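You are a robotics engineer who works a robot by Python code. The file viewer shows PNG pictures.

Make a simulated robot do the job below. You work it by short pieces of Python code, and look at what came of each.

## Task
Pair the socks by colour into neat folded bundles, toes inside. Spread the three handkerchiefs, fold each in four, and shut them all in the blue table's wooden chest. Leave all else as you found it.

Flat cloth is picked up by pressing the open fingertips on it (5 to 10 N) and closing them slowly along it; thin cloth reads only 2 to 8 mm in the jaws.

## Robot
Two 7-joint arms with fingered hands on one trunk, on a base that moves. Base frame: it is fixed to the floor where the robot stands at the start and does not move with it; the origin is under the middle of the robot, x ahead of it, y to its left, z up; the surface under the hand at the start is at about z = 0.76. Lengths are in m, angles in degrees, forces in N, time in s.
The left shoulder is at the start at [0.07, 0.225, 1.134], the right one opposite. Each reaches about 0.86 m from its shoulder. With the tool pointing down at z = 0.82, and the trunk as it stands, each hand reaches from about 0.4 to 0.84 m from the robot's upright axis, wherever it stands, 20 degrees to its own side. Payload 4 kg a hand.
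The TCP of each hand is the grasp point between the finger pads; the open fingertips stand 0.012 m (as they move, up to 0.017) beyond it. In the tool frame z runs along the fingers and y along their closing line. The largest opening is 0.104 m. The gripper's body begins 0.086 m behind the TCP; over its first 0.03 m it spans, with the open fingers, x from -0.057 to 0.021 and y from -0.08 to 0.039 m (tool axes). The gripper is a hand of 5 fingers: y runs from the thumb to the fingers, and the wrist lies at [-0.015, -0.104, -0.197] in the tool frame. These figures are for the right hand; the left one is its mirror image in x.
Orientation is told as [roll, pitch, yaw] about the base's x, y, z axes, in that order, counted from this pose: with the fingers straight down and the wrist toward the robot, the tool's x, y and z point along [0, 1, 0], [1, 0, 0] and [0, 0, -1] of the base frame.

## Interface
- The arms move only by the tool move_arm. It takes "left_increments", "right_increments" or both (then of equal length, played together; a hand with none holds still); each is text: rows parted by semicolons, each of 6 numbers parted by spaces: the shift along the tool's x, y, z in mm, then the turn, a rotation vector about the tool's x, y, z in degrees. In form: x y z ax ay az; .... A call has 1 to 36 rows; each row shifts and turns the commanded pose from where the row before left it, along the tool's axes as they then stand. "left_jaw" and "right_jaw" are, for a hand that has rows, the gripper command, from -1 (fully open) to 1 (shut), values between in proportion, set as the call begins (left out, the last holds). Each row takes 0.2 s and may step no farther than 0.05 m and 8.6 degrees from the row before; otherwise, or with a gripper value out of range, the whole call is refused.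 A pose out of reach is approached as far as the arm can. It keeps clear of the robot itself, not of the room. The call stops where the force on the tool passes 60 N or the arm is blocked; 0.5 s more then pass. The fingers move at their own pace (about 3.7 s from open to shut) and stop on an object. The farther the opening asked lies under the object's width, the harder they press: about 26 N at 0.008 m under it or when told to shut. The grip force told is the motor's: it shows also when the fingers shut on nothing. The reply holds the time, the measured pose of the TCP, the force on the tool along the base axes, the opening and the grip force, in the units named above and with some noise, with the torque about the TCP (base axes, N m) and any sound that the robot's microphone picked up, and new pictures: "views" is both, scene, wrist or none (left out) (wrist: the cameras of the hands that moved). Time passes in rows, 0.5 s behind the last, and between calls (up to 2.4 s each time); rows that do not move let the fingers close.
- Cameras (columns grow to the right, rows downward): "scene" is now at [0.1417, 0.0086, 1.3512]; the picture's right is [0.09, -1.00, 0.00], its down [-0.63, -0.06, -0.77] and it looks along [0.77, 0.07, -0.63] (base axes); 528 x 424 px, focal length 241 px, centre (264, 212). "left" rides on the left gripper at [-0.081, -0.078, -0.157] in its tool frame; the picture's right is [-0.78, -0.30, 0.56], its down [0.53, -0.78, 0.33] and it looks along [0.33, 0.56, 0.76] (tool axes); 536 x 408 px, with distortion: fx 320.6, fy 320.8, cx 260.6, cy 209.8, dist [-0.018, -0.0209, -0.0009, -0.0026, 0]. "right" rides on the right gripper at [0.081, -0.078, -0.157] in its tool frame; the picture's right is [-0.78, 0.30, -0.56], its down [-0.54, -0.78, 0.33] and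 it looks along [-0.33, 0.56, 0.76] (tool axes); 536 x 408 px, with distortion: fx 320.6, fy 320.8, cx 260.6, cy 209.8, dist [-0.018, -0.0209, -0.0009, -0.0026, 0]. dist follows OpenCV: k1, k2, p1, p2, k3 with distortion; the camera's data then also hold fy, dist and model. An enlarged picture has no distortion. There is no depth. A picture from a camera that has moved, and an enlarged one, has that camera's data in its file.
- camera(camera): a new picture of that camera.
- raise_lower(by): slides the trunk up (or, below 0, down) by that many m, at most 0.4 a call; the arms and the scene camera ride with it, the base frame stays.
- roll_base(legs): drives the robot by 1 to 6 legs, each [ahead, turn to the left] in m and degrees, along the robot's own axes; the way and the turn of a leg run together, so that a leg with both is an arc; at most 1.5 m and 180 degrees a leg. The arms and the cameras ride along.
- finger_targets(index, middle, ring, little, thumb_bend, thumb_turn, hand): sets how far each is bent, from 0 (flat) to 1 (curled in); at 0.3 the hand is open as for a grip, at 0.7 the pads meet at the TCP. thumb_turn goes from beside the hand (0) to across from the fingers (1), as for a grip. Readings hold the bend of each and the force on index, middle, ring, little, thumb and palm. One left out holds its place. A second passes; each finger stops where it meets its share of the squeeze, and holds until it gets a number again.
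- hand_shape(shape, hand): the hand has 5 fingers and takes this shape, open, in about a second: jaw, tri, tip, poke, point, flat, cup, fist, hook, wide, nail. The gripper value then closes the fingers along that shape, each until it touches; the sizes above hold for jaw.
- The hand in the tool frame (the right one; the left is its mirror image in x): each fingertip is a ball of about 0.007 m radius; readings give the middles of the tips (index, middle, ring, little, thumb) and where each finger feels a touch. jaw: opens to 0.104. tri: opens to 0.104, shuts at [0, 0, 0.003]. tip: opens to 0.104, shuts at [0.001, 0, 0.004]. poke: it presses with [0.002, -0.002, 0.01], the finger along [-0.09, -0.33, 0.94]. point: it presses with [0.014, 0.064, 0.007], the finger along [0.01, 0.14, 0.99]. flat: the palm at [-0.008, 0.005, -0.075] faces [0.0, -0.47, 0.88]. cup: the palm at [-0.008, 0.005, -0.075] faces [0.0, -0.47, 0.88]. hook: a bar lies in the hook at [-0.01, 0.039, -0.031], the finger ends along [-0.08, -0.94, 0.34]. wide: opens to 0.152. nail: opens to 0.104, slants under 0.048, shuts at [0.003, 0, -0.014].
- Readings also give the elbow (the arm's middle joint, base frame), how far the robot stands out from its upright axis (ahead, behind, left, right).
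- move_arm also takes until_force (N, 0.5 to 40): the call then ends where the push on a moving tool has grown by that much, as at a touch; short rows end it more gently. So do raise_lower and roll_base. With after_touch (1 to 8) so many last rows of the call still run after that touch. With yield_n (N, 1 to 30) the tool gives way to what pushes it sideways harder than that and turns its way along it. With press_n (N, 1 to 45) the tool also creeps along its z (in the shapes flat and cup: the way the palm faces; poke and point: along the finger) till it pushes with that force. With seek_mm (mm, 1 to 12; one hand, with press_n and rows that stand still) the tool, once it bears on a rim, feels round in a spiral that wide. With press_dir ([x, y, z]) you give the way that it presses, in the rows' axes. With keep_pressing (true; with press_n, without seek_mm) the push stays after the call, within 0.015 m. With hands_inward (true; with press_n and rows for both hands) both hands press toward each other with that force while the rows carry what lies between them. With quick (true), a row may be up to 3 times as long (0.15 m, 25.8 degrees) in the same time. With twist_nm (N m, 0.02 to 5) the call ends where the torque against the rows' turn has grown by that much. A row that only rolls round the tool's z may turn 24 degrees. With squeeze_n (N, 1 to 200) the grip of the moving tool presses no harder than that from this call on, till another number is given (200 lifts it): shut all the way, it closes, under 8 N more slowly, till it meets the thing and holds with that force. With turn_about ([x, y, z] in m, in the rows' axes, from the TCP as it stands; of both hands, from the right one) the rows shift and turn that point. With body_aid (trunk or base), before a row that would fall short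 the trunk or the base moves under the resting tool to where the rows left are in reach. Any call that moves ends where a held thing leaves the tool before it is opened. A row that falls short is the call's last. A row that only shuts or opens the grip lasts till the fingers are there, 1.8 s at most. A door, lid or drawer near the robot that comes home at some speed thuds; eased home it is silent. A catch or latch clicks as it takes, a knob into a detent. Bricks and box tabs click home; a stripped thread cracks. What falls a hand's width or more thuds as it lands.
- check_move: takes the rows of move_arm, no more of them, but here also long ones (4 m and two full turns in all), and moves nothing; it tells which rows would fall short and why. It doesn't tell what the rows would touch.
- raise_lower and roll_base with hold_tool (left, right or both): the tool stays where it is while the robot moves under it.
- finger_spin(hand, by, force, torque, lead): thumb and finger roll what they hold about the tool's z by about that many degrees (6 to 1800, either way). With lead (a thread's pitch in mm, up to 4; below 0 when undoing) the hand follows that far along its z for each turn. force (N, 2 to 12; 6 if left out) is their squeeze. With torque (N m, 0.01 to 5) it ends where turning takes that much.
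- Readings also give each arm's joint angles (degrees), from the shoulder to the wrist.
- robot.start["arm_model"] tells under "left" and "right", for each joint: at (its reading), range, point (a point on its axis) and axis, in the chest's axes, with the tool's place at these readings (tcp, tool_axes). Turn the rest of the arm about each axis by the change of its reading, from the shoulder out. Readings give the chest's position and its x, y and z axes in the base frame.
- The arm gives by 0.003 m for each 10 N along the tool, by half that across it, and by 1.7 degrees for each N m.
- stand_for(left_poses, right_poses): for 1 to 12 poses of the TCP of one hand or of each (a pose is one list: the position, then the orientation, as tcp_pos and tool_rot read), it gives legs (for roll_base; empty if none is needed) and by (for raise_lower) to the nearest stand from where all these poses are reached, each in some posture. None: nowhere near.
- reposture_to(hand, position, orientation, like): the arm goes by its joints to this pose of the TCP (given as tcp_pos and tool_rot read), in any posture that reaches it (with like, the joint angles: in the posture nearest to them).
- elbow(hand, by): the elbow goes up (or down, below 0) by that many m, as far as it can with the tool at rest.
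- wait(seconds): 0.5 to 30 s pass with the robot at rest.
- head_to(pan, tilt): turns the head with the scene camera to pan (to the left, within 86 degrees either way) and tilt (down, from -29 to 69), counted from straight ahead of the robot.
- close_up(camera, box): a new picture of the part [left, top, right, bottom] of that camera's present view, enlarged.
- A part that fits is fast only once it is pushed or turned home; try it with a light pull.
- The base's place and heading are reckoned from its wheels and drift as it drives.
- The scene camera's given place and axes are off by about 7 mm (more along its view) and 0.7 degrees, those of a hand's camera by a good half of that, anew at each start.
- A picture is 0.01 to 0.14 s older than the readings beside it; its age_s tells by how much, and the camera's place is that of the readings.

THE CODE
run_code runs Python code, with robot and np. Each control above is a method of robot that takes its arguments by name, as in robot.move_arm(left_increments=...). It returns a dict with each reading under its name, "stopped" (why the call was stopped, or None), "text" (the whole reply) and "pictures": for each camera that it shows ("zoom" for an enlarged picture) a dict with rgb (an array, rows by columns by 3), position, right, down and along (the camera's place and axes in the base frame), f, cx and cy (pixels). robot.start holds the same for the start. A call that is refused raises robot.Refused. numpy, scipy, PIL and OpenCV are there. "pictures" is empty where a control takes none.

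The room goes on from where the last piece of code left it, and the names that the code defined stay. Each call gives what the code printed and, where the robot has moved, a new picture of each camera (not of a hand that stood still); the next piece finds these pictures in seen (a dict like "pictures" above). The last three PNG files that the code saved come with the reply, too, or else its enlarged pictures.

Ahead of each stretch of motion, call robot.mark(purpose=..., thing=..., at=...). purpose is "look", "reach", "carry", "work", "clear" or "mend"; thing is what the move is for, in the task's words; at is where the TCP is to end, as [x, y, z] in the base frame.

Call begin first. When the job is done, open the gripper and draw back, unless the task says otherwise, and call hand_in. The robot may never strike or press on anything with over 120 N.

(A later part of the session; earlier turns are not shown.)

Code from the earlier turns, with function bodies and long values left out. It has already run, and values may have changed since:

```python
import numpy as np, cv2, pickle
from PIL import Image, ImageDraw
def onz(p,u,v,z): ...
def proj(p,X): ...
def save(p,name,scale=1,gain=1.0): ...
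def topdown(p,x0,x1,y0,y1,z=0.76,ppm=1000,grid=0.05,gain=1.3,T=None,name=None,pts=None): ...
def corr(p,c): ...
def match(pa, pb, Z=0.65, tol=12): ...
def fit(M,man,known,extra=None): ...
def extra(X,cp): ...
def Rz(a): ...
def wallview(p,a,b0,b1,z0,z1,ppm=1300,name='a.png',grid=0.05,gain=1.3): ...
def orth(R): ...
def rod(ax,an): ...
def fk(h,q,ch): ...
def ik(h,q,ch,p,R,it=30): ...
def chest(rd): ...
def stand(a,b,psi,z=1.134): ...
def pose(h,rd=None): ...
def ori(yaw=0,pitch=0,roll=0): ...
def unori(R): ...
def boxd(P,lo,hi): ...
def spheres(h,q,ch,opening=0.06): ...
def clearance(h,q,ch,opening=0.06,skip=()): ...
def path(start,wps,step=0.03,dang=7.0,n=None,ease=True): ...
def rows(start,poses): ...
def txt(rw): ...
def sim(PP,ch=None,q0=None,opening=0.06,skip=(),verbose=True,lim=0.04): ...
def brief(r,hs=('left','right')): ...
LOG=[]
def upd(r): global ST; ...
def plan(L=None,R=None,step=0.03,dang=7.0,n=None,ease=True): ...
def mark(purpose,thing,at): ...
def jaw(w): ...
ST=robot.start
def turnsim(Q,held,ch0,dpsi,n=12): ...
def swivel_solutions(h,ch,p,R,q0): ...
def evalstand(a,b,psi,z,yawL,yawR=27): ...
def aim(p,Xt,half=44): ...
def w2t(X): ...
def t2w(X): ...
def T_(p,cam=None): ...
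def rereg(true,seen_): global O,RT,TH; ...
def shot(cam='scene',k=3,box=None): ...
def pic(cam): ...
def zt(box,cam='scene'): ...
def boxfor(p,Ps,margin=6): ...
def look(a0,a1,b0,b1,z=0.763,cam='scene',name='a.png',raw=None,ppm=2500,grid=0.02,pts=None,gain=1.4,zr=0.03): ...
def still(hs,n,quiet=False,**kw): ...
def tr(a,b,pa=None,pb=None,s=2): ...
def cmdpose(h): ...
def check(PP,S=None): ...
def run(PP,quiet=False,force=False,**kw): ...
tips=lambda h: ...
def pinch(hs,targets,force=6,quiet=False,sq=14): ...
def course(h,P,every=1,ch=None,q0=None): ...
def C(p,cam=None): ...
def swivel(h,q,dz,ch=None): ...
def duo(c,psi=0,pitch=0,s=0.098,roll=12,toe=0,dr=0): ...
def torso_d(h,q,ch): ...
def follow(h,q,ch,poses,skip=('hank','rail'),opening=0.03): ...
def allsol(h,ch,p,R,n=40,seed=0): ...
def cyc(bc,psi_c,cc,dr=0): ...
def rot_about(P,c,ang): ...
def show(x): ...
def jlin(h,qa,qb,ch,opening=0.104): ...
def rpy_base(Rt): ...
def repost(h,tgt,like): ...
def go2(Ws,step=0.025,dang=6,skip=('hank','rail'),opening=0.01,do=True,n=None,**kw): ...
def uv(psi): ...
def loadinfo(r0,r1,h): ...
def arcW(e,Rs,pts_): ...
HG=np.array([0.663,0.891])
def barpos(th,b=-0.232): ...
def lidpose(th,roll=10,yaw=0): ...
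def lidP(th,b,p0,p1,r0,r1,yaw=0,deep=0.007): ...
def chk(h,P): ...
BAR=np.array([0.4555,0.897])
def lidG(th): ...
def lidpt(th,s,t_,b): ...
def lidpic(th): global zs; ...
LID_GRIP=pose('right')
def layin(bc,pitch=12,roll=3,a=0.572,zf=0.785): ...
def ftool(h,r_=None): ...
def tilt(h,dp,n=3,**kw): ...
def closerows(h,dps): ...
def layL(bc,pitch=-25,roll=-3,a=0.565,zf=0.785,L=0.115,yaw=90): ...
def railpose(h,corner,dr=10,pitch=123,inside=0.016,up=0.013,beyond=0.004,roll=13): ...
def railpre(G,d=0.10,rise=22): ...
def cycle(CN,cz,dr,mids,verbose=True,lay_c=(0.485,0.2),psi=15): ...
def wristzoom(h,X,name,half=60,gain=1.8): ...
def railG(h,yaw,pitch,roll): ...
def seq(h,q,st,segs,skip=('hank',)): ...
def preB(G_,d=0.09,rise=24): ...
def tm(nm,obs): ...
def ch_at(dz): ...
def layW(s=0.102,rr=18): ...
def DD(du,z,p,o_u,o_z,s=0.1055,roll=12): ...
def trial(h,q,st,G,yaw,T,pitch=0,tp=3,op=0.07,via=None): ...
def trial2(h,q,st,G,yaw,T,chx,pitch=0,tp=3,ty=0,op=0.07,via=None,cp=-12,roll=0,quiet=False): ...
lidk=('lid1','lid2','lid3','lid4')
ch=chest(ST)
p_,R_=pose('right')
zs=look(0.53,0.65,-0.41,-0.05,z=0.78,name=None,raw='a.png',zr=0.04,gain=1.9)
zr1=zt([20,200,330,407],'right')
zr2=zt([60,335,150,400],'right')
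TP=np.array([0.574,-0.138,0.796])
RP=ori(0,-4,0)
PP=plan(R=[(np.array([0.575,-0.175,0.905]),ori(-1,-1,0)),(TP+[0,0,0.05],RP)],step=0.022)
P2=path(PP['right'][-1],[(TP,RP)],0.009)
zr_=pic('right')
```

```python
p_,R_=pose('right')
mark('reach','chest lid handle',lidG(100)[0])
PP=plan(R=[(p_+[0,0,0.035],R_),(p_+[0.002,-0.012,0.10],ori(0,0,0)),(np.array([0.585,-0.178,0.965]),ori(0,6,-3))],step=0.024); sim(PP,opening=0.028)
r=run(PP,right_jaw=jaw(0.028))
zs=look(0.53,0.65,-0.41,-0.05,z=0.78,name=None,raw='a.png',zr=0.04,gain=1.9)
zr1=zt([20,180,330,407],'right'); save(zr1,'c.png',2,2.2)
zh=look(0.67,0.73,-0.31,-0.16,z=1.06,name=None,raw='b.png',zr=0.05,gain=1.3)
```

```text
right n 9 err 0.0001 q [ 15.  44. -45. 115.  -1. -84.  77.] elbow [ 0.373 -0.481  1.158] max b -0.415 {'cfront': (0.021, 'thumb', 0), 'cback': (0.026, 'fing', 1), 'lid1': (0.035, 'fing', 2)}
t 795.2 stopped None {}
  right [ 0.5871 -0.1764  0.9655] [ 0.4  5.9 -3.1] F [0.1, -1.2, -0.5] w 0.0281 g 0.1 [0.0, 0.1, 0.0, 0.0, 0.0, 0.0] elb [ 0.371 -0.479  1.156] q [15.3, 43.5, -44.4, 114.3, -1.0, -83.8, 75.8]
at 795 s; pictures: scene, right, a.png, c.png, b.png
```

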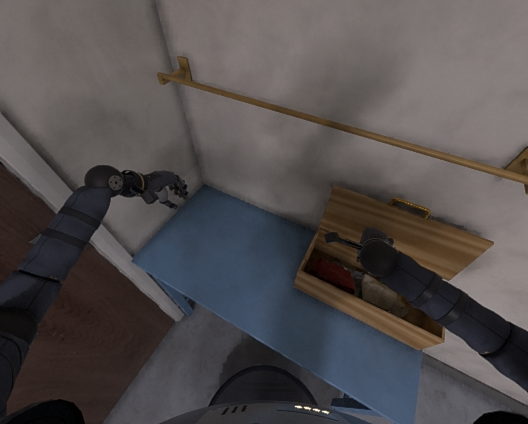

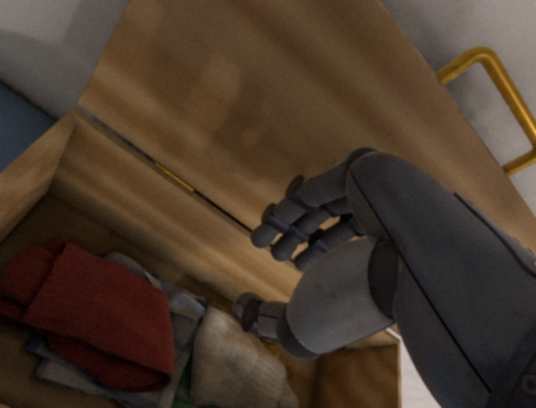

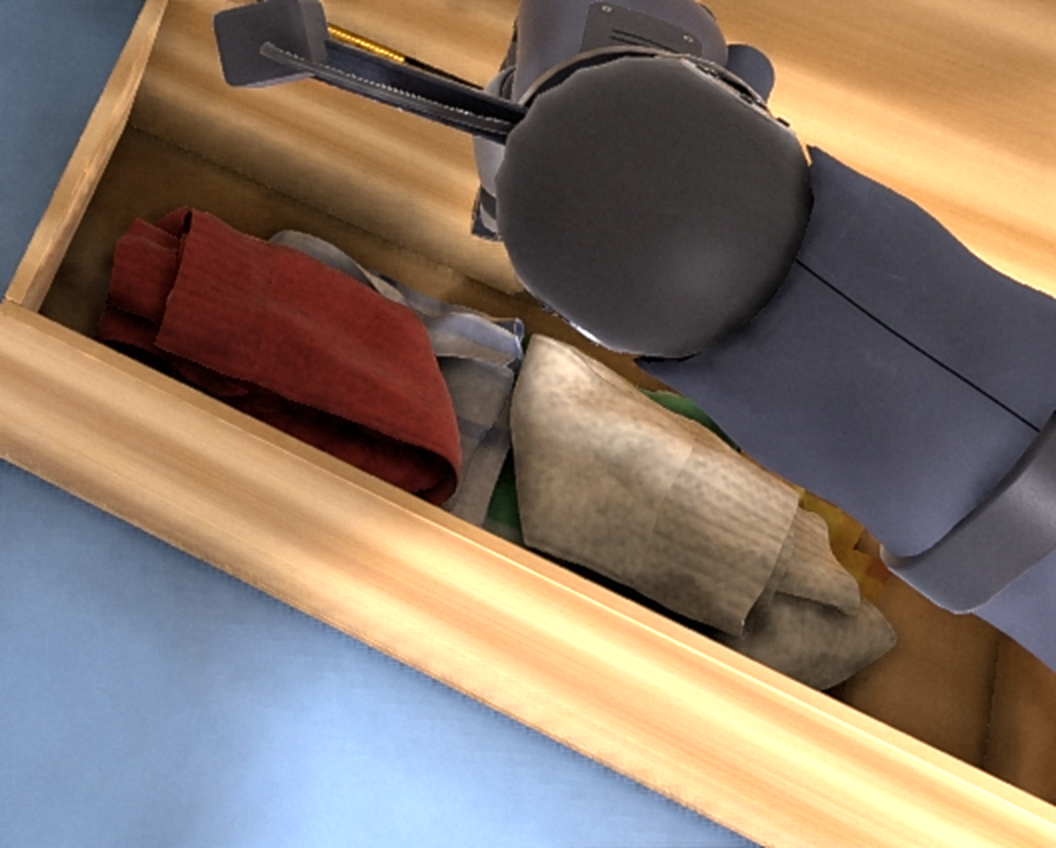

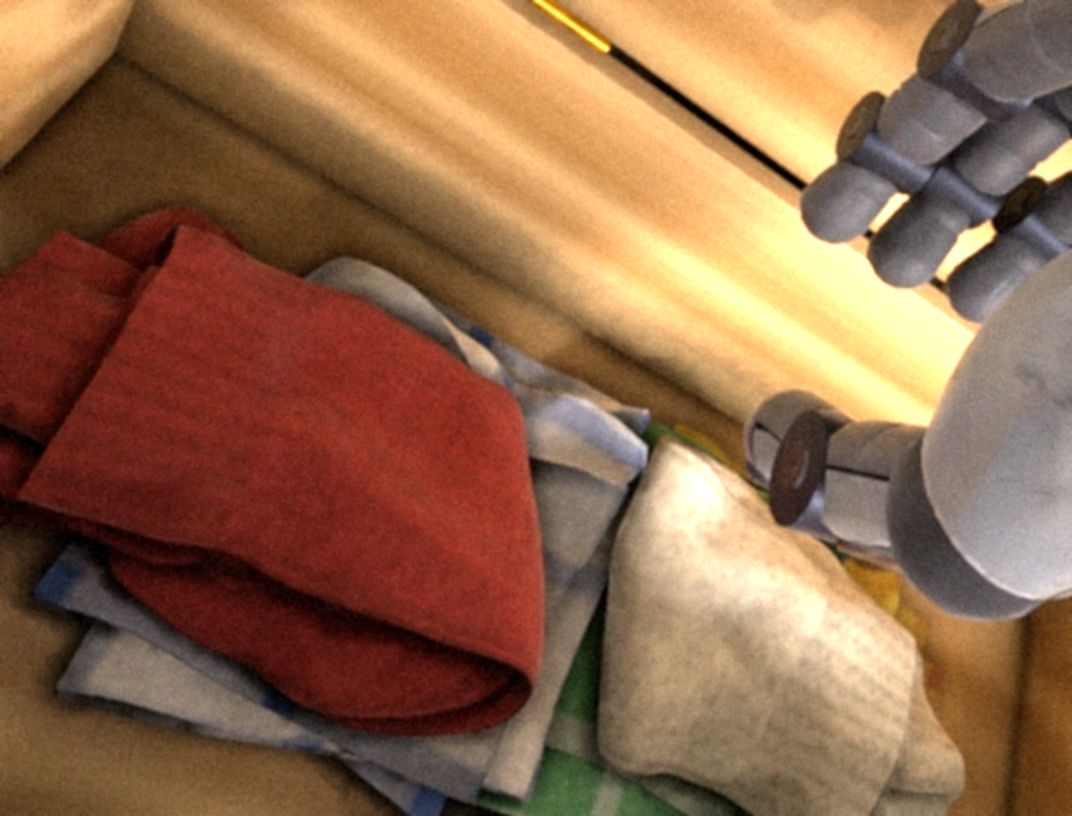

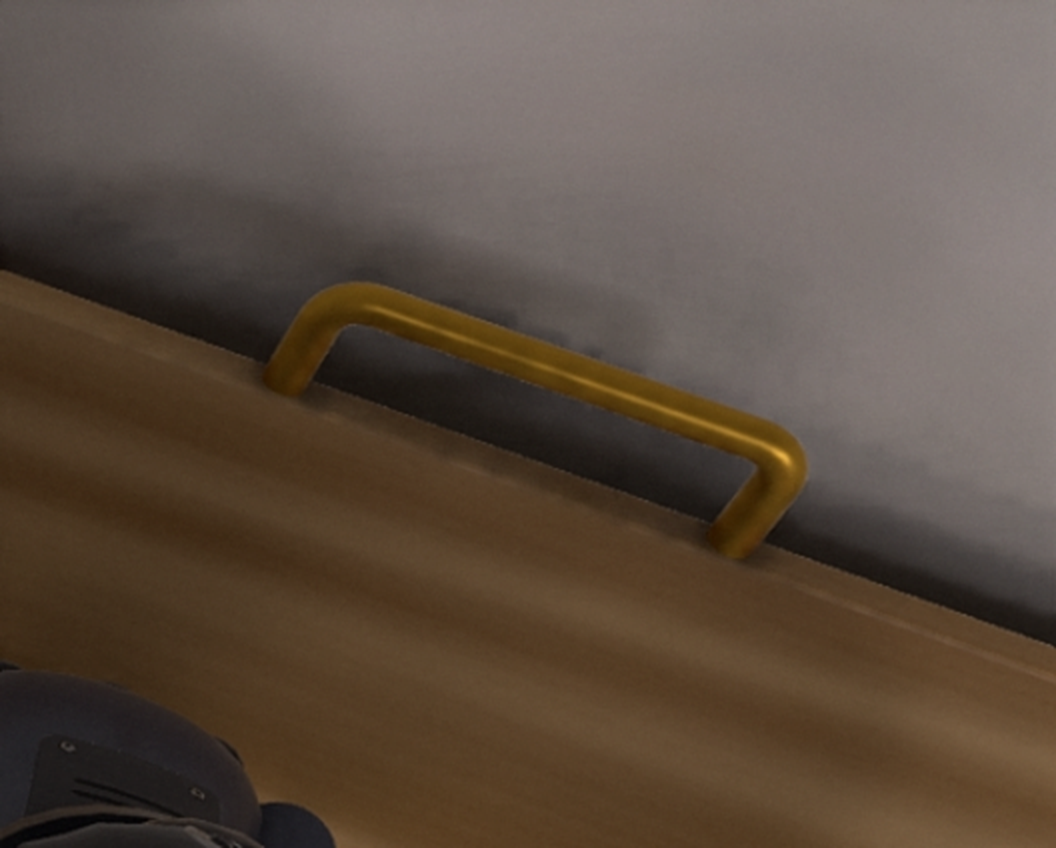

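```python
zw=zt([425,30,535,180],'right'); save(zw,'a.png',2,1.4)
print([ (t,np.round(barpos(t,-0.223),4).tolist()) for t in (98,100,102)])
im=Image.fromarray(np.clip(zh['rgb']*1.3,0,255).astype(np.uint8)); im=im.resize((im.width*2,im.height*2),Image.BICUBIC); d=ImageDraw.Draw(im)
im2=Image.fromarray(np.clip(zw['rgb']*1.3,0,255).astype(np.uint8)); im2=im2.resize((im2.width*2,im2.height*2),Image.BICUBIC); d2=ImageDraw.Draw(im2)
for t,col in ((98,(255,0,0)),(100,(0,255,255)),(102,(0,255,0))):
    for b in (-0.19,-0.223,-0.283):
        for dd_,pp in ((d,zh),(d2,zw)):
            uu,vv=proj(pp,barpos(t,b))*2; dd_.ellipse([uu-4,vv-4,uu+4,vv+4],outline=col)
im.save('b.png'); im2.save('a.png')
G=lidG(100); pre=(G[0]-0.05*G[1][:,2],G[1])
W=[(np.array([0.605,-0.20,1.05]),ori(0,24,-10)),(np.array([0.645,-0.212,1.118]),ori(0,43,-18)),pre]
PA=path(pose('right'),W,0.026,5.5)
x=follow('right',np.radians(ST['right_joint angles']),ch,PA,skip=(),opening=0.028); print(len(PA),show(x),pre[0])
PB=path(pre,[G],0.012); y=follow('right',x['Q'][-1],ch,PB,skip=lidk,opening=0.028); print(show(y))
arc=[lidG(t) for t in range(96,-1,-6)]; z=follow('right',y['Q'][-1],ch,arc,skip=lidk+('wall',),opening=0.01); print(show(z))
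print(chk('right',list(PA)+list(PB)+arc))
```

```text
[(98, [0.6978, -0.223, 1.0956]), (100, [0.7049, -0.223, 1.0943]), (102, [0.712, -0.223, 1.0927])]
10 ({'err': 0.0, 'margin': 14, 'jm': (6, 7), 'cl': (0.035, 'lid4', 'tip', 9), 'torso': 0.175}, array([ 25.,  43., -54., 115., -42., -98.,  74.])) [ 0.6722 -0.2076  1.1211]
({'err': 0.0002, 'margin': 18, 'jm': (6, 0), 'cl': (0.005, 'wall', 'tip', 5), 'torso': 0.18}, array([ 25.,  45., -53., 107., -41., -91.,  81.]))
({'err': 0.0, 'margin': 13, 'jm': (6, 10), 'cl': (0.011, 'cfront', 'tip', 16), 'torso': 0.057}, array([ -2.,  36., -76.,  87., -81., -99., 129.]))
['every row is in reach']
at 795 s; pictures: scene, b.png, a.png
```

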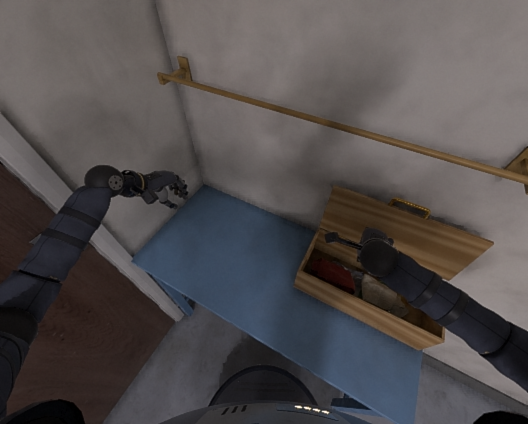

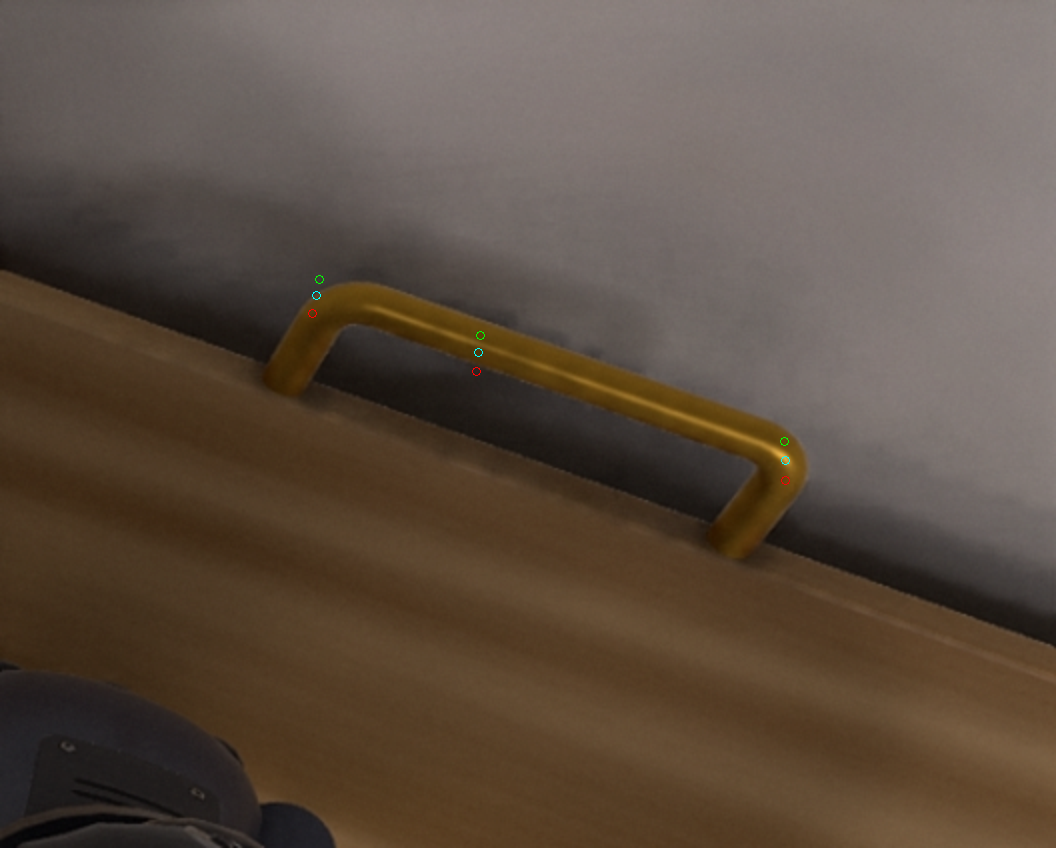

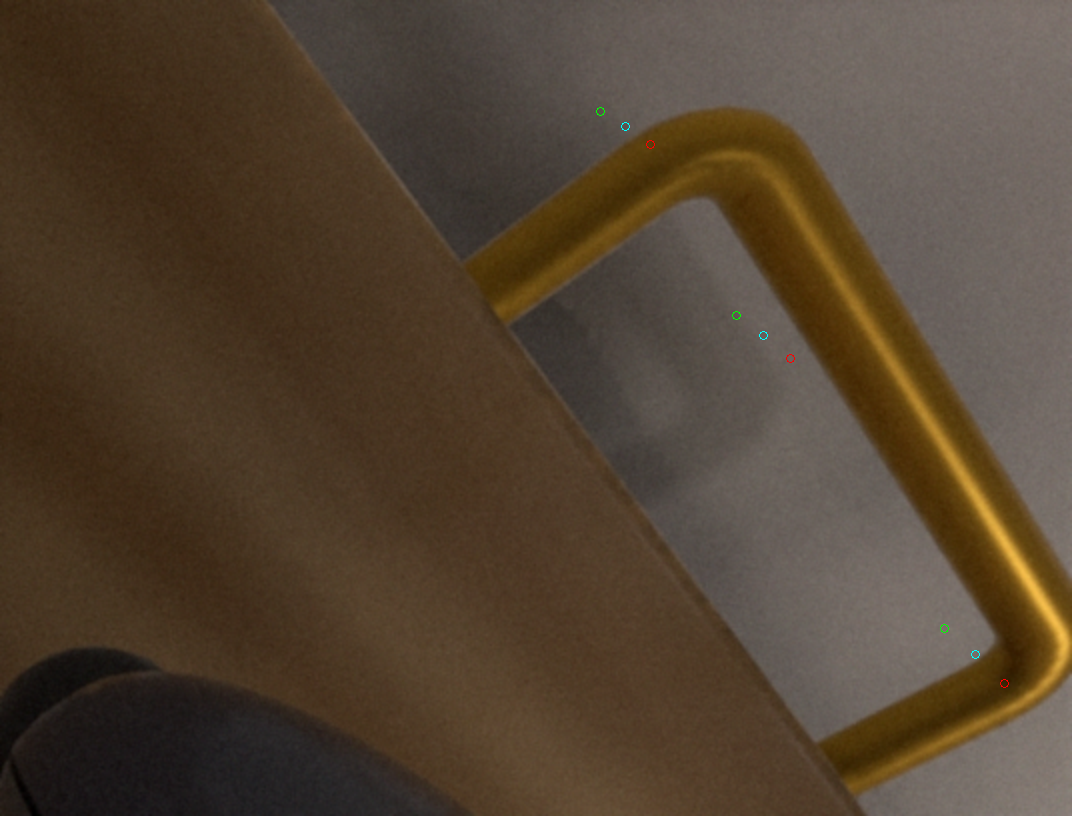

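```python
b1=tm('left bend',[(zh,(340,293)),(zw,(730,120))])
b2=tm('right bend',[(zh,(798,460)),(zw,(1058,668))])
f1=tm('left foot',[(zh,(287,383)),(zw,(470,305))])
print(HG, np.hypot(*(BAR-HG)))
for X in (b1,b2):
    d_=np.array([X[0],X[2]])-HG; print(np.hypot(*d_).round(4), (np.degrees(np.arctan2(d_[1],-d_[0]))-np.degrees(np.arctan2((BAR-HG)[1],-(BAR-HG)[0]))).round(1))
print(LID_GRIP[0]-0.005*LID_GRIP[1][:,2]+0.002*LID_GRIP[1][:,1])
for r_ in LOG:
    if 'right_fingertips' in r_ and abs(pose('right',r_)[0][0]-0.70)<0.03 and abs(pose('right',r_)[0][2]-1.09)<0.02 and pose('right',r_)[0][1]<-0.2: print(r_['clock'],pose('right',r_)[0].round(4),r_['right_width'],r_['right_fingertips'],r_['right_ft_force'])
```

```text
left bend [ 0.6989 -0.1929  1.1023] [0.0004 0.0004]
right bend [ 0.6977 -0.2828  1.1012] [0.0008 0.0008]
left foot [ 0.6977 -0.1937  1.0743] [0.0006 0.0006]
[0.663 0.891] 0.20758672886290205
0.2143 98.0
0.213 97.7
[ 0.7119 -0.2229  1.0929]
477.2 [ 0.6897 -0.2255  1.0928] 0.0 [[0.0051, 0.0051, 0.0042], [-0.0104, 0.001, 0.0032], [-0.0285, 0.0092, 0.0007], [-0.0421, 0.01, -0.0133], [0.0001, -0.0031, 0.0009]] [-3.1, -3.0, -1.3]
479.0 [ 0.714  -0.2247  1.0883] 0.0 [[0.0051, 0.0051, 0.0042], [-0.0104, 0.001, 0.0032], [-0.0277, 0.0059, -0.0004], [-0.0421, 0.01, -0.0133], [0.0001, -0.0031, 0.0009]] [-2.5, -3.5, -0.4]
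at 795 s; pictures: none, as the robot has not moved
```

```python
for r_ in LOG:
    if 464<r_['clock']<484: print(r_['clock'],pose('right',r_)[0].round(4),unori(pose('right',r_)[1]),r_['right_width'],r_['right_finger_force'],r_['right_fingertips'],r_['right_ft_force'],r_['right_finger forces'],r_['stopped'])
G=lidG(100)
for nm,X in (('tri',np.array([0.6983,-0.223,1.1018])),('model',barpos(100,-0.223))): print(nm,((X-G[0])@G[1]).round(4))
print(G[1].round(3))
```

```text
468.8 [ 0.5122 -0.2235  1.0214] [ 0.2 53.8 -5.6] 0.0 17.9 [[0.004, 0.0045, 0.0042], [-0.0104, 0.001, 0.0032], [-0.0271, 0.0082, 0.0001], [-0.0421, 0.0095, -0.0123], [0.0001, -0.0031, 0.0009]] [1.2, -1.3, -5.4] [0.8, 0.1, 2.6, 0.7, 0.0, 0.0] None
477.2 [ 0.6897 -0.2255  1.0928] [ -0.2  49.  -18.7] 0.0 18.4 [[0.0051, 0.0051, 0.0042], [-0.0104, 0.001, 0.0032], [-0.0285, 0.0092, 0.0007], [-0.0421, 0.01, -0.0133], [0.0001, -0.0031, 0.0009]] [-3.1, -3.0, -1.3] [0.1, 0.0, 2.8, 0.0, 0.0, 0.1] None
479.0 [ 0.714  -0.2247  1.0883] [  0.   47.8 -20.6] 0.0 18.1 [[0.0051, 0.0051, 0.0042], [-0.0104, 0.001, 0.0032], [-0.0277, 0.0059, -0.0004], [-0.0421, 0.01, -0.0133], [0.0001, -0.0031, 0.0009]] [-2.5, -3.5, -0.4] [0.0, 0.1, 1.1, 0.0, 1.5, 0.1] None
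480.8 [ 0.6827 -0.2082  1.1165] [  0.1  47.5 -20.8] 0.0285 0.0 [[0.0063, 0.02, 0.0037], [-0.0117, 0.0211, 0.0041], [-0.0281, 0.0213, -0.0005], [-0.0432, 0.0228, -0.0119], [0.0007, -0.0239, 0.0031]] [-0.5, -1.7, 1.7] [0.1, 0.0, 0.0, 0.1, 0.1, 0.1] None
tri [-0.0034  0.0031 -0.0143]
model [-0.     0.002 -0.005]
[[ 0.254  0.669  0.698]
 [ 0.94   0.    -0.342]
 [-0.229  0.743 -0.629]]
at 795 s; pictures: none, as the robot has not moved
```

```python
G=lidG(98.5); pre=(G[0]-0.035*G[1][:,2],G[1])
W=[(np.array([0.605,-0.20,1.05]),ori(0,24,-10)),(np.array([0.648,-0.21,1.112]),ori(0,43,-18)),pre]
PA=path(pose('right'),W,0.026,5.5)
x=follow('right',np.radians(ST['right_joint angles']),ch,PA,skip=(),opening=0.028); print(len(PA),show(x),pre[0])
mark('reach','chest lid handle',G[0])
r=run({'right':PA},right_jaw=jaw(0.028))
zw=zt([150,120,400,360],'right')
im2=Image.fromarray(np.clip(zw['rgb']*1.4,0,255).astype(np.uint8)); im2=im2.resize((im2.width*2,im2.height*2),Image.BICUBIC); d2=ImageDraw.Draw(im2)
for X,col in ((b1,(255,0,0)),(b2,(255,0,0)),((b1+b2)/2,(255,0,0)),(barpos(100,-0.193),(0,255,255)),(barpos(100,-0.283),(0,255,255)),(G[0],(0,255,0))):
    uu,vv=proj(zw,X)*2; d2.ellipse([uu-4,vv-4,uu+4,vv+4],outline=col)
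im2.save('a.png')
```

```text
10 ({'err': 0.0, 'margin': 15, 'jm': (6, 6), 'cl': (0.026, 'lid4', 'tip', 9), 'torso': 0.175}, array([ 24.,  44., -53., 114., -42., -97.,  76.])) [ 0.6772 -0.2129  1.1127]
t 797.8 stopped None {}
  right [ 0.677  -0.2129  1.1134] [  0.2  48.1 -20.1] F [-2.3, -0.7, 2.1] w 0.0281 g 0.0 [0.0, 0.1, 0.1, 0.0, 0.1, 0.0] elb [ 0.405 -0.465  1.174] q [25.2, 44.6, -54.5, 113.6, -41.3, -97.2, 76.5]
at 798 s; pictures: scene, right, a.png
```

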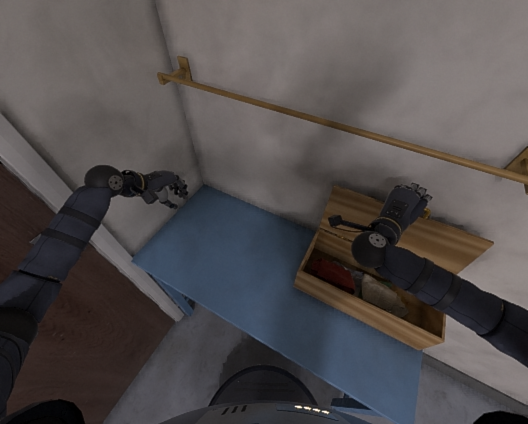

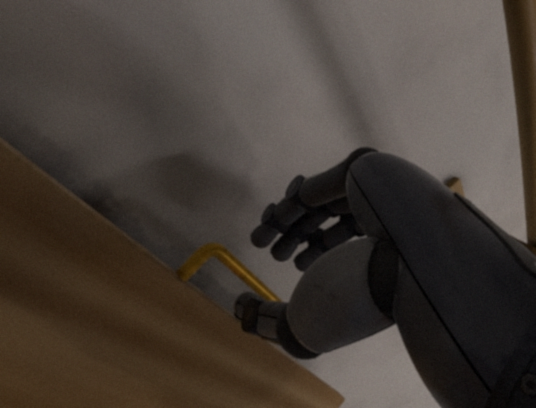

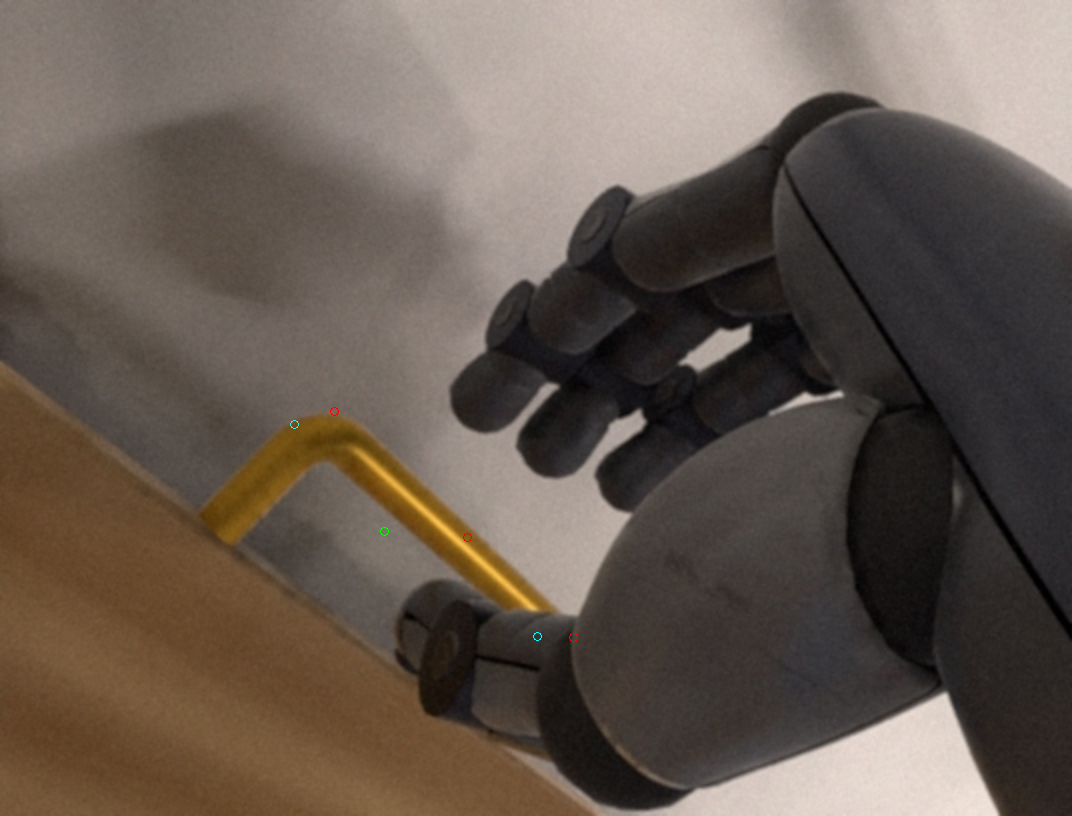

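```python
G2=(G[0]+0.004*G[1][:,1]-0.001*G[1][:,2],G[1])
print(((np.array([0.6983,-0.223,1.1018])-G2[0])@G2[1]).round(4), (G2[0]+G2[1]@np.array([0.0007,-0.024,0.003])).round(4),(G2[0]+G2[1]@np.array([0.006,0.021,0.004])).round(4))
r=run(plan(R=[G2],step=0.009),until_force=8)
r=still('right',1,right_jaw=1,squeeze_n=18); print(r['right_fingertips'])
zw=zt([150,130,400,380],'right'); save(zw,'a.png',2,1.6)
```

```text
[-0.0018  0.0019 -0.009 ] [ 0.69   -0.2247  1.0744] [ 0.7221 -0.22    1.1061]
t 799.8 stopped None {'right_touch': [None, None, None, None, [0.0023, -0.0215, 0.0094]]}
  right [ 0.7035 -0.224   1.0947] [ -0.1  48.3 -19.7] F [-4.4, -1.8, 3.6] w 0.0274 g 0.0 [0.0, 0.1, 0.0, 0.0, 1.9, 0.0] elb [ 0.405 -0.468  1.176] q [25.0, 45.2, -53.5, 107.7, -40.7, -91.9, 80.5]
t 801.3 stopped None {'left_mean force': [-1.25, -0.84, -1.4], 'right_mean force': [-4.59, -1.99, 4.78], 'right_touch': [[0.0052, 0.009, 0.0023], [-0.0109, 0.0097, 0.0053], [-0.0248, 0.0095, 0.0076], None, [0.0015, -0.0185, 0.0106]]}
  right [ 0.7023 -0.2235  1.0956] [  0.   47.9 -19.8] F [-5.0, -2.4, 5.7] w 0.0141 g 17.9 [9.6, 4.6, 3.2, 0.0, 17.0, 0.0] elb [ 0.406 -0.468  1.176] q [25.1, 45.2, -53.4, 108.1, -40.1, -92.0, 80.0]
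[[0.0054, 0.0124, 0.004], [-0.0116, 0.0147, 0.0038], [-0.028, 0.0098, 0.0011], [-0.0429, 0.0097, -0.0123], [-0.0028, -0.0158, 0.0024]]
at 801 s; pictures: scene, right, a.png
```

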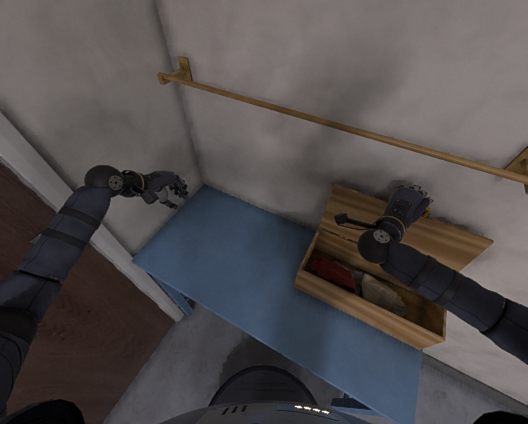

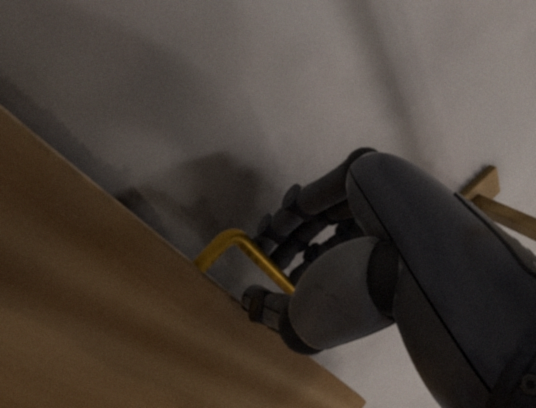

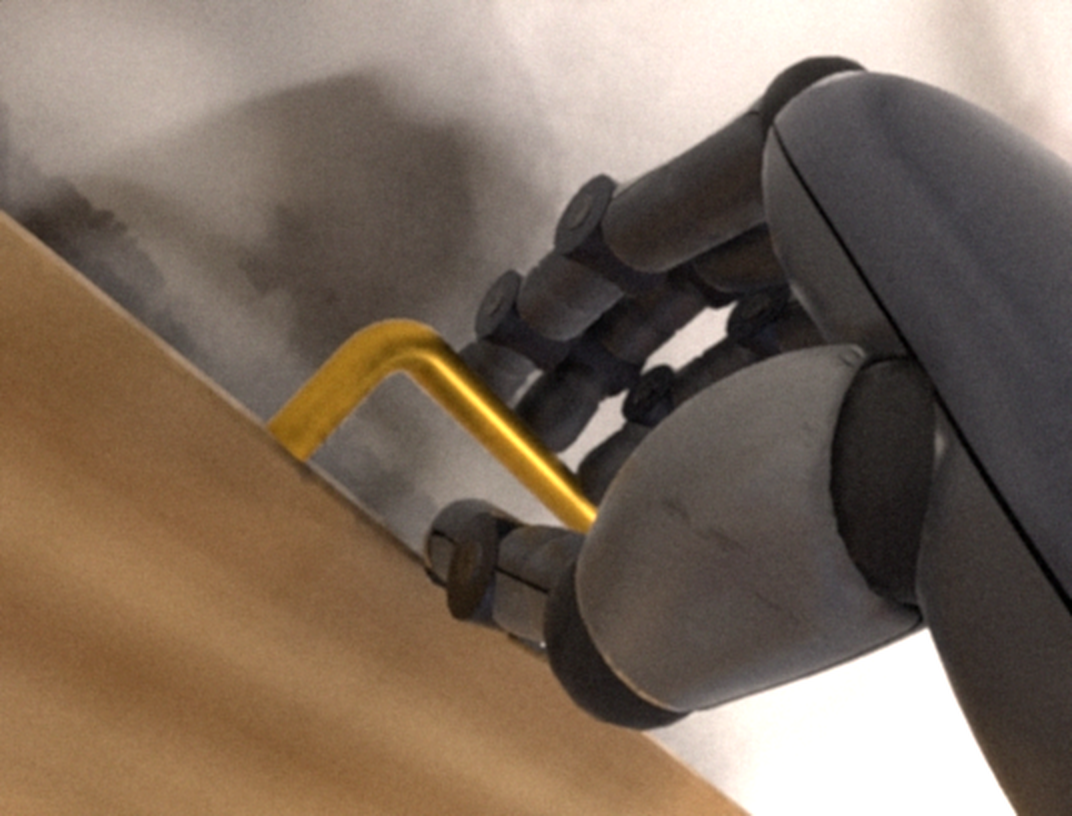

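```python
p_,R_=cmdpose('right'); pm=pose('right')[0]
BARn=pm+0.003*R_[:,1]+0.001*R_[:,2]; print(p_,pm,BARn)
def rel(y,z): return (BARn-y*R_[:,1]-z*R_[:,2],R_)
mark('mend','chest lid handle',rel(-0.002,-0.007)[0])
P=[rel(0.002,0.003),rel(0.0,0.004),rel(-0.002,0.003),rel(-0.002,0.0),rel(-0.002,-0.004),rel(-0.002,-0.007)]
r=run({'right':P},right_jaw=jaw(0.019),until_force=9); print(r['right_fingertips'],r.get('right_touch'))
zw=zt([150,130,400,380],'right'); save(zw,'a.png',2,1.6)
```

```text
[ 0.7039 -0.2246  1.0945] [ 0.7023 -0.2235  1.0956] [ 0.705  -0.2238  1.0972]
t 802.8 stopped None {'right_touch': [None, None, None, None, [0.0034, -0.0234, 0.005]]}
  right [ 0.7104 -0.225   1.0958] [ -0.3  48.4 -19.5] F [-2.6, -1.3, 5.0] w 0.0194 g 0.0 [0.0, 0.0, 0.0, 0.0, 2.7, 0.0] elb [ 0.406 -0.468  1.176] q [25.3, 45.2, -52.9, 106.8, -40.3, -90.7, 80.7]
[[0.0064, 0.0163, 0.0041], [-0.0107, 0.0157, 0.0041], [-0.0269, 0.0168, 0.0008], [-0.0429, 0.0194, -0.0118], [-0.0005, -0.0162, 0.0034]] [None, None, None, None, [0.0034, -0.0234, 0.005]]
at 803 s; pictures: scene, right, a.png
```

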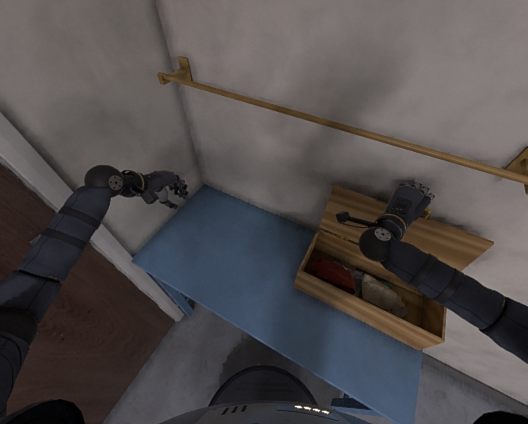

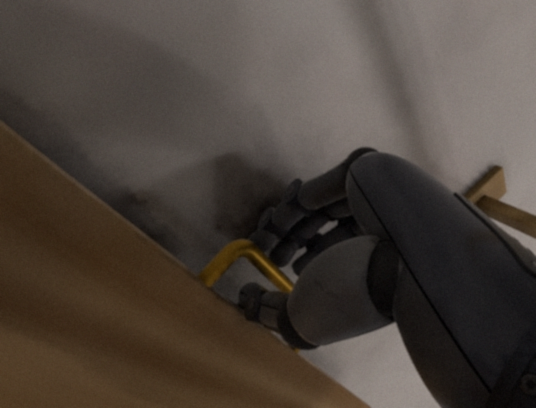

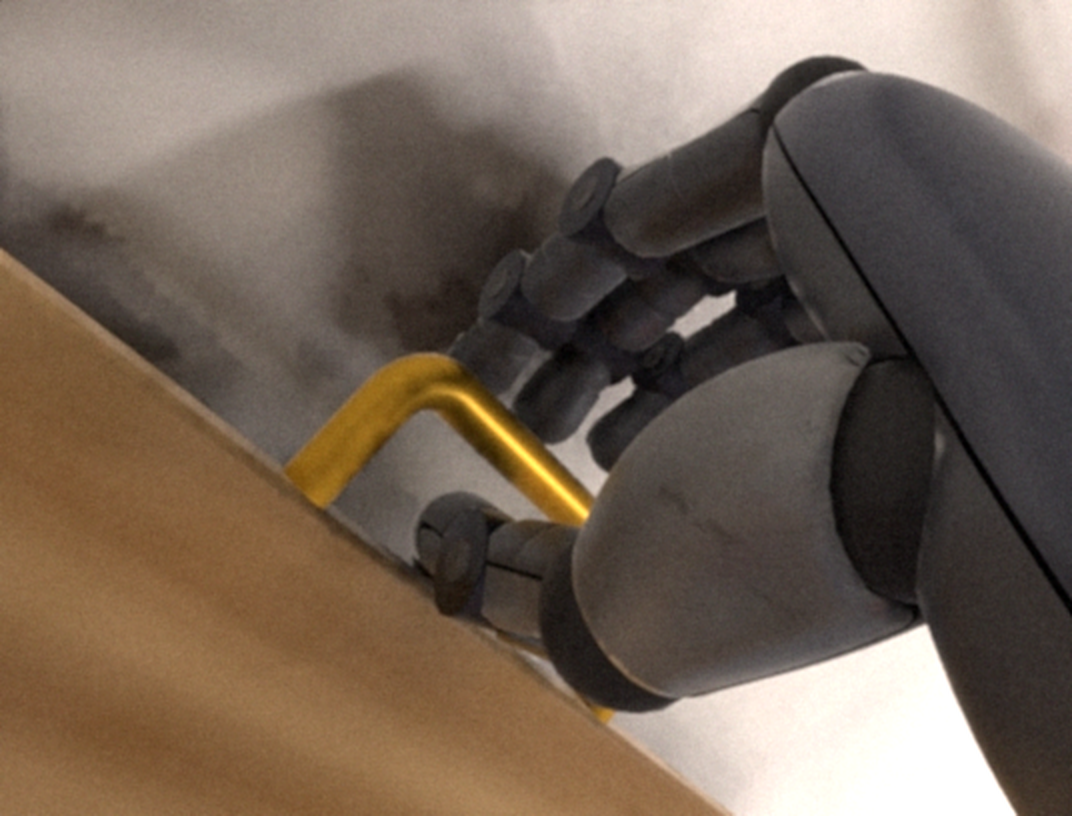

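```python
mark('work','chest lid',lidG(0)[0])
r=still('right',2,right_jaw=1,squeeze_n=18); print(r['right_fingertips'])
zw=zt([150,130,400,380],'right'); save(zw,'a.png',2,1.6)
p_,R_=cmdpose('right'); print(p_, np.hypot(p_[0]-HG[0],p_[2]-HG[1]), [(t,np.hypot(lidG(t)[0][0]-HG[0],lidG(t)[0][2]-HG[1]).round(4)) for t in (100,80,60,40,20,0)])
```

```text
t 804.7 stopped None {'left_mean force': [-1.09, -1.73, -1.7], 'right_mean force': [-1.74, -0.83, 3.6], 'right_touch': [None, None, [-0.028, 0.0024, -0.0015], None, [0.0007, -0.0034, -0.0052]]}
  right [ 0.7116 -0.2259  1.092 ] [  0.1  48.3 -19.7] F [-3.4, -1.3, 3.7] w 0.0 g 17.6 [0.1, 0.0, 3.0, 0.0, 16.6, 0.1] elb [ 0.406 -0.468  1.176] q [25.1, 45.2, -53.1, 106.4, -40.5, -90.4, 81.0]
[[0.005, 0.0033, 0.0024], [-0.0107, 0.0013, 0.0022], [-0.0271, 0.0058, 0.0013], [-0.0424, 0.0032, -0.0116], [-0.0001, -0.0042, 0.0015]]
[ 0.7107 -0.2259  1.0941] 0.20862942508423626 [(100, np.float64(0.2035)), (80, np.float64(0.2027)), (60, np.float64(0.2023)), (40, np.float64(0.2024)), (20, np.float64(0.2032)), (0, np.float64(0.2043))]
at 805 s; pictures: scene, right, a.png
```

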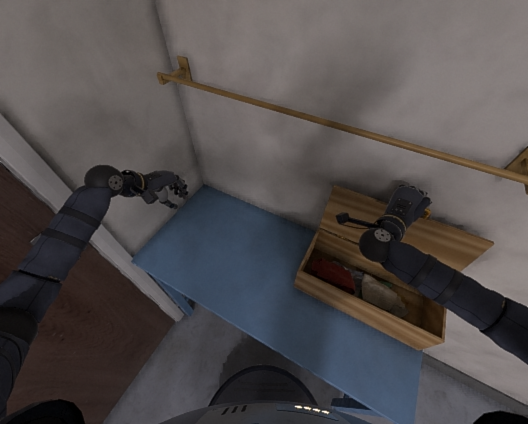

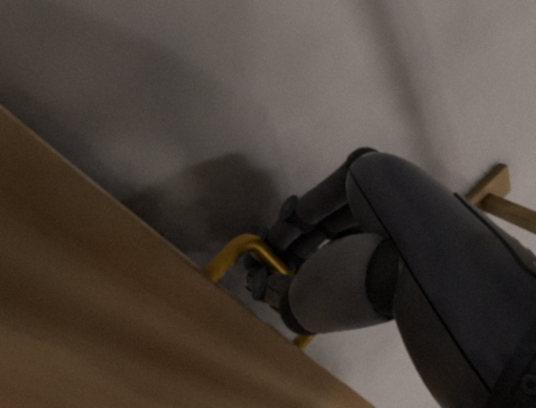

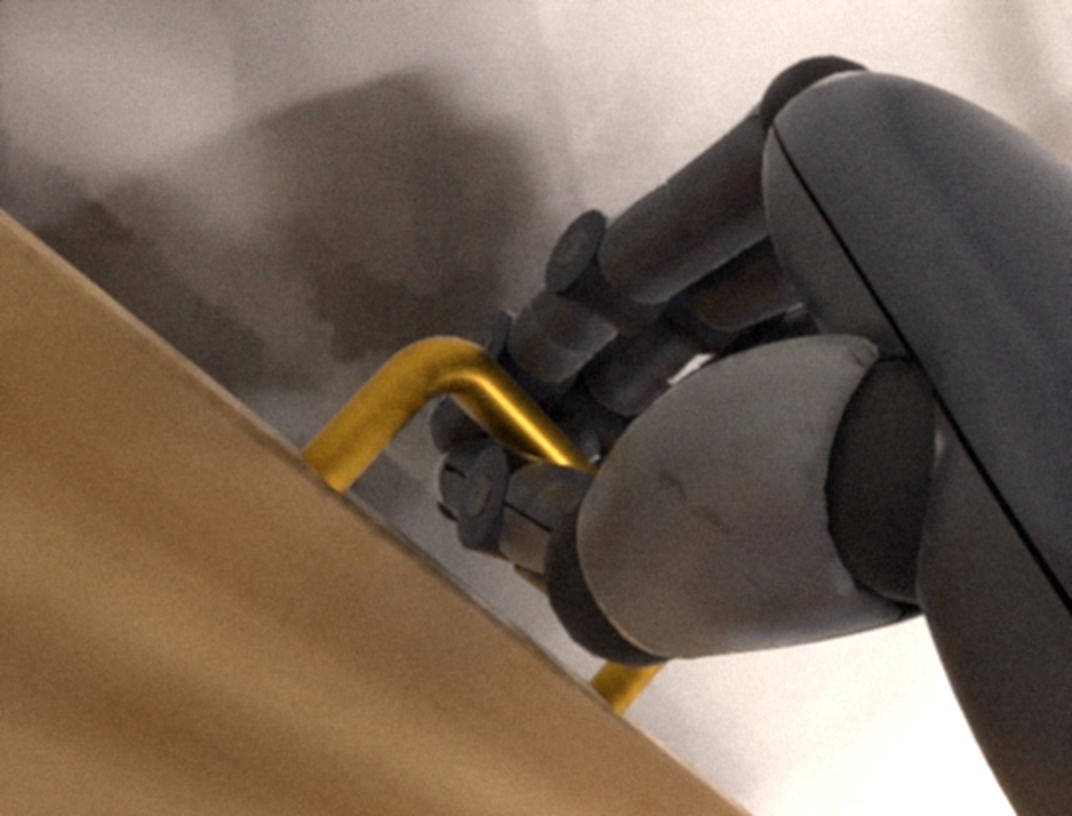

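```python
off=p_-lidG(101)[0]; print(off)
ths=[100,98,95,91,87,82,77,72,67,62,57,52,47,42,37,32,27,23,19,16,14]
P=[(lidG(t)[0]+off*max(0,(t-76)/25),lidG(t)[1]) for t in ths]
r=run({'right':P}); print(r['right_fingertips'],r.get('right_touch')); print([l for l in r['text'].split('\n') if 'sound' in l or 'hear' in l])
lidpic(14)
```

```text
[ 0.0001 -0.0012  0.0052]
t 809.4 stopped None {'right_touch': [[0.0053, 0.0021, -0.0025], [-0.0103, 0.0013, -0.0003], [-0.0288, 0.0016, -0.0026], [-0.0412, -0.0011, -0.0077], [0.0016, -0.007, -0.0032]]}
  right [ 0.465  -0.2228  0.9423] [ 0.6 56.6 -1.9] F [-1.6, -3.1, 2.5] w 0.0 g 17.9 [9.3, 6.6, 2.3, 30.2, 20.5, 0.0] elb [ 0.28  -0.498  1.123] q [-3.6, 38.8, -71.7, 100.8, -79.9, -100.3, 115.9]
[[0.0058, 0.0036, 0.003], [-0.0101, 0.0031, 0.0024], [-0.028, 0.0069, 0.0003], [-0.0418, -0.002, -0.0139], [0.0016, -0.0088, 0.0034]] [[0.0053, 0.0021, -0.0025], [-0.0103, 0.0013, -0.0003], [-0.0288, 0.0016, -0.0026], [-0.0412, -0.0011, -0.0077], [0.0016, -0.007, -0.0032]]
[]
at 809 s; pictures: scene, right, a.png
```

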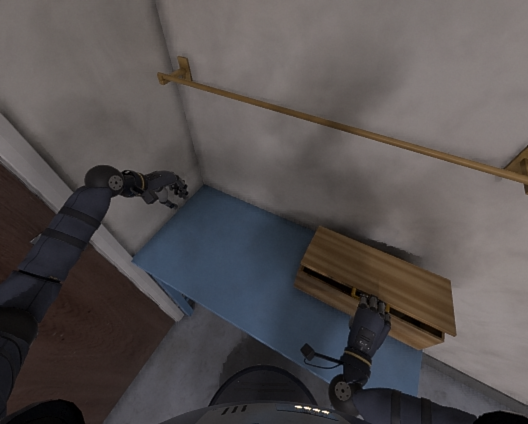

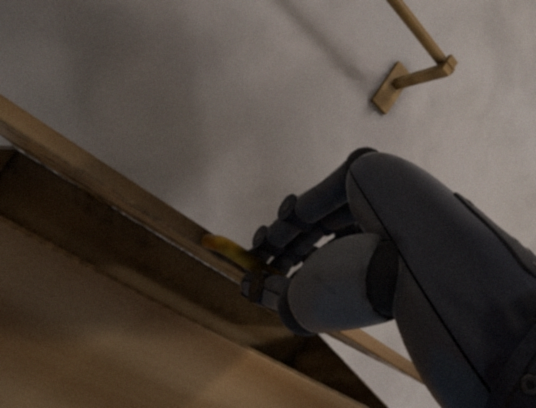

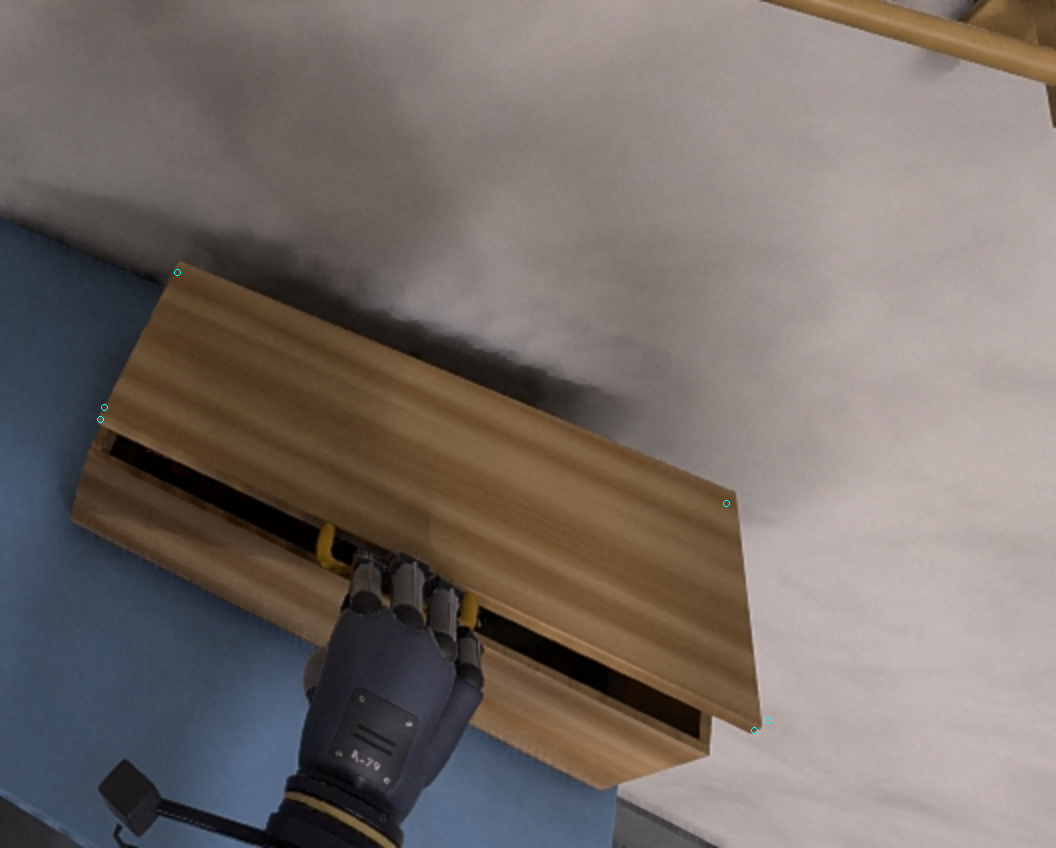

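```python
P=[(lidG(t)[0],ori(0,56.6+(14-t)*0.1,-2.2-min(14-t,6)*0.35)) for t in [12.5,11,9.5,8,6.5,5,4,3,2.2,1.5,0.9,0.4,0,-0.4,-0.8]]
r=run({'right':P},until_force=10); print(r['right_fingertips'],r.get('right_touch')); print([l for l in r['text'].split('\n') if 'sound' in l or 'hear' in l])
lidpic(0)
zw=pic('right'); save(zw,'b.png',2,1.6)
```

```text
t 813.0 stopped stopped in row 15 (right hand): the force on the tool changed by as much as was asked; the commanded pose now lies on the row's line, as far along as the tool got {'right_touch': [[0.0061, 0.0026, -0.0035], [-0.0135, 0.002, -0.0008], [-0.028, 0.0044, -0.0014], [-0.0454, 0.0002, -0.0063], [0.0001, -0.0052, -0.0035]], 'stopped in row 15 (right hand)': "the force on the tool changed by as much as was asked; the commanded pose now lies on the row's line, as far along as the tool got"}
  right [ 0.4595 -0.2219  0.8956] [-0.2 58.6 -5.2] F [-0.6, -3.4, 1.6] w 0.0 g 18.4 [7.1, 9.7, 3.6, 14.7, 19.7, 0.1] elb [ 0.251 -0.465  1.098] q [-5.8, 30.2, -67.5, 86.4, -83.4, -100.1, 120.5]
[[0.0058, 0.0036, 0.003], [-0.013, 0.0037, 0.004], [-0.0283, 0.0074, 0.0005], [-0.043, 0.0009, -0.0127], [-0.0003, -0.0067, 0.0034]] [[0.0061, 0.0026, -0.0035], [-0.0135, 0.002, -0.0008], [-0.028, 0.0044, -0.0014], [-0.0454, 0.0002, -0.0063], [0.0001, -0.0052, -0.0035]]
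[]
at 813 s; pictures: scene, right, a.png, b.png
```

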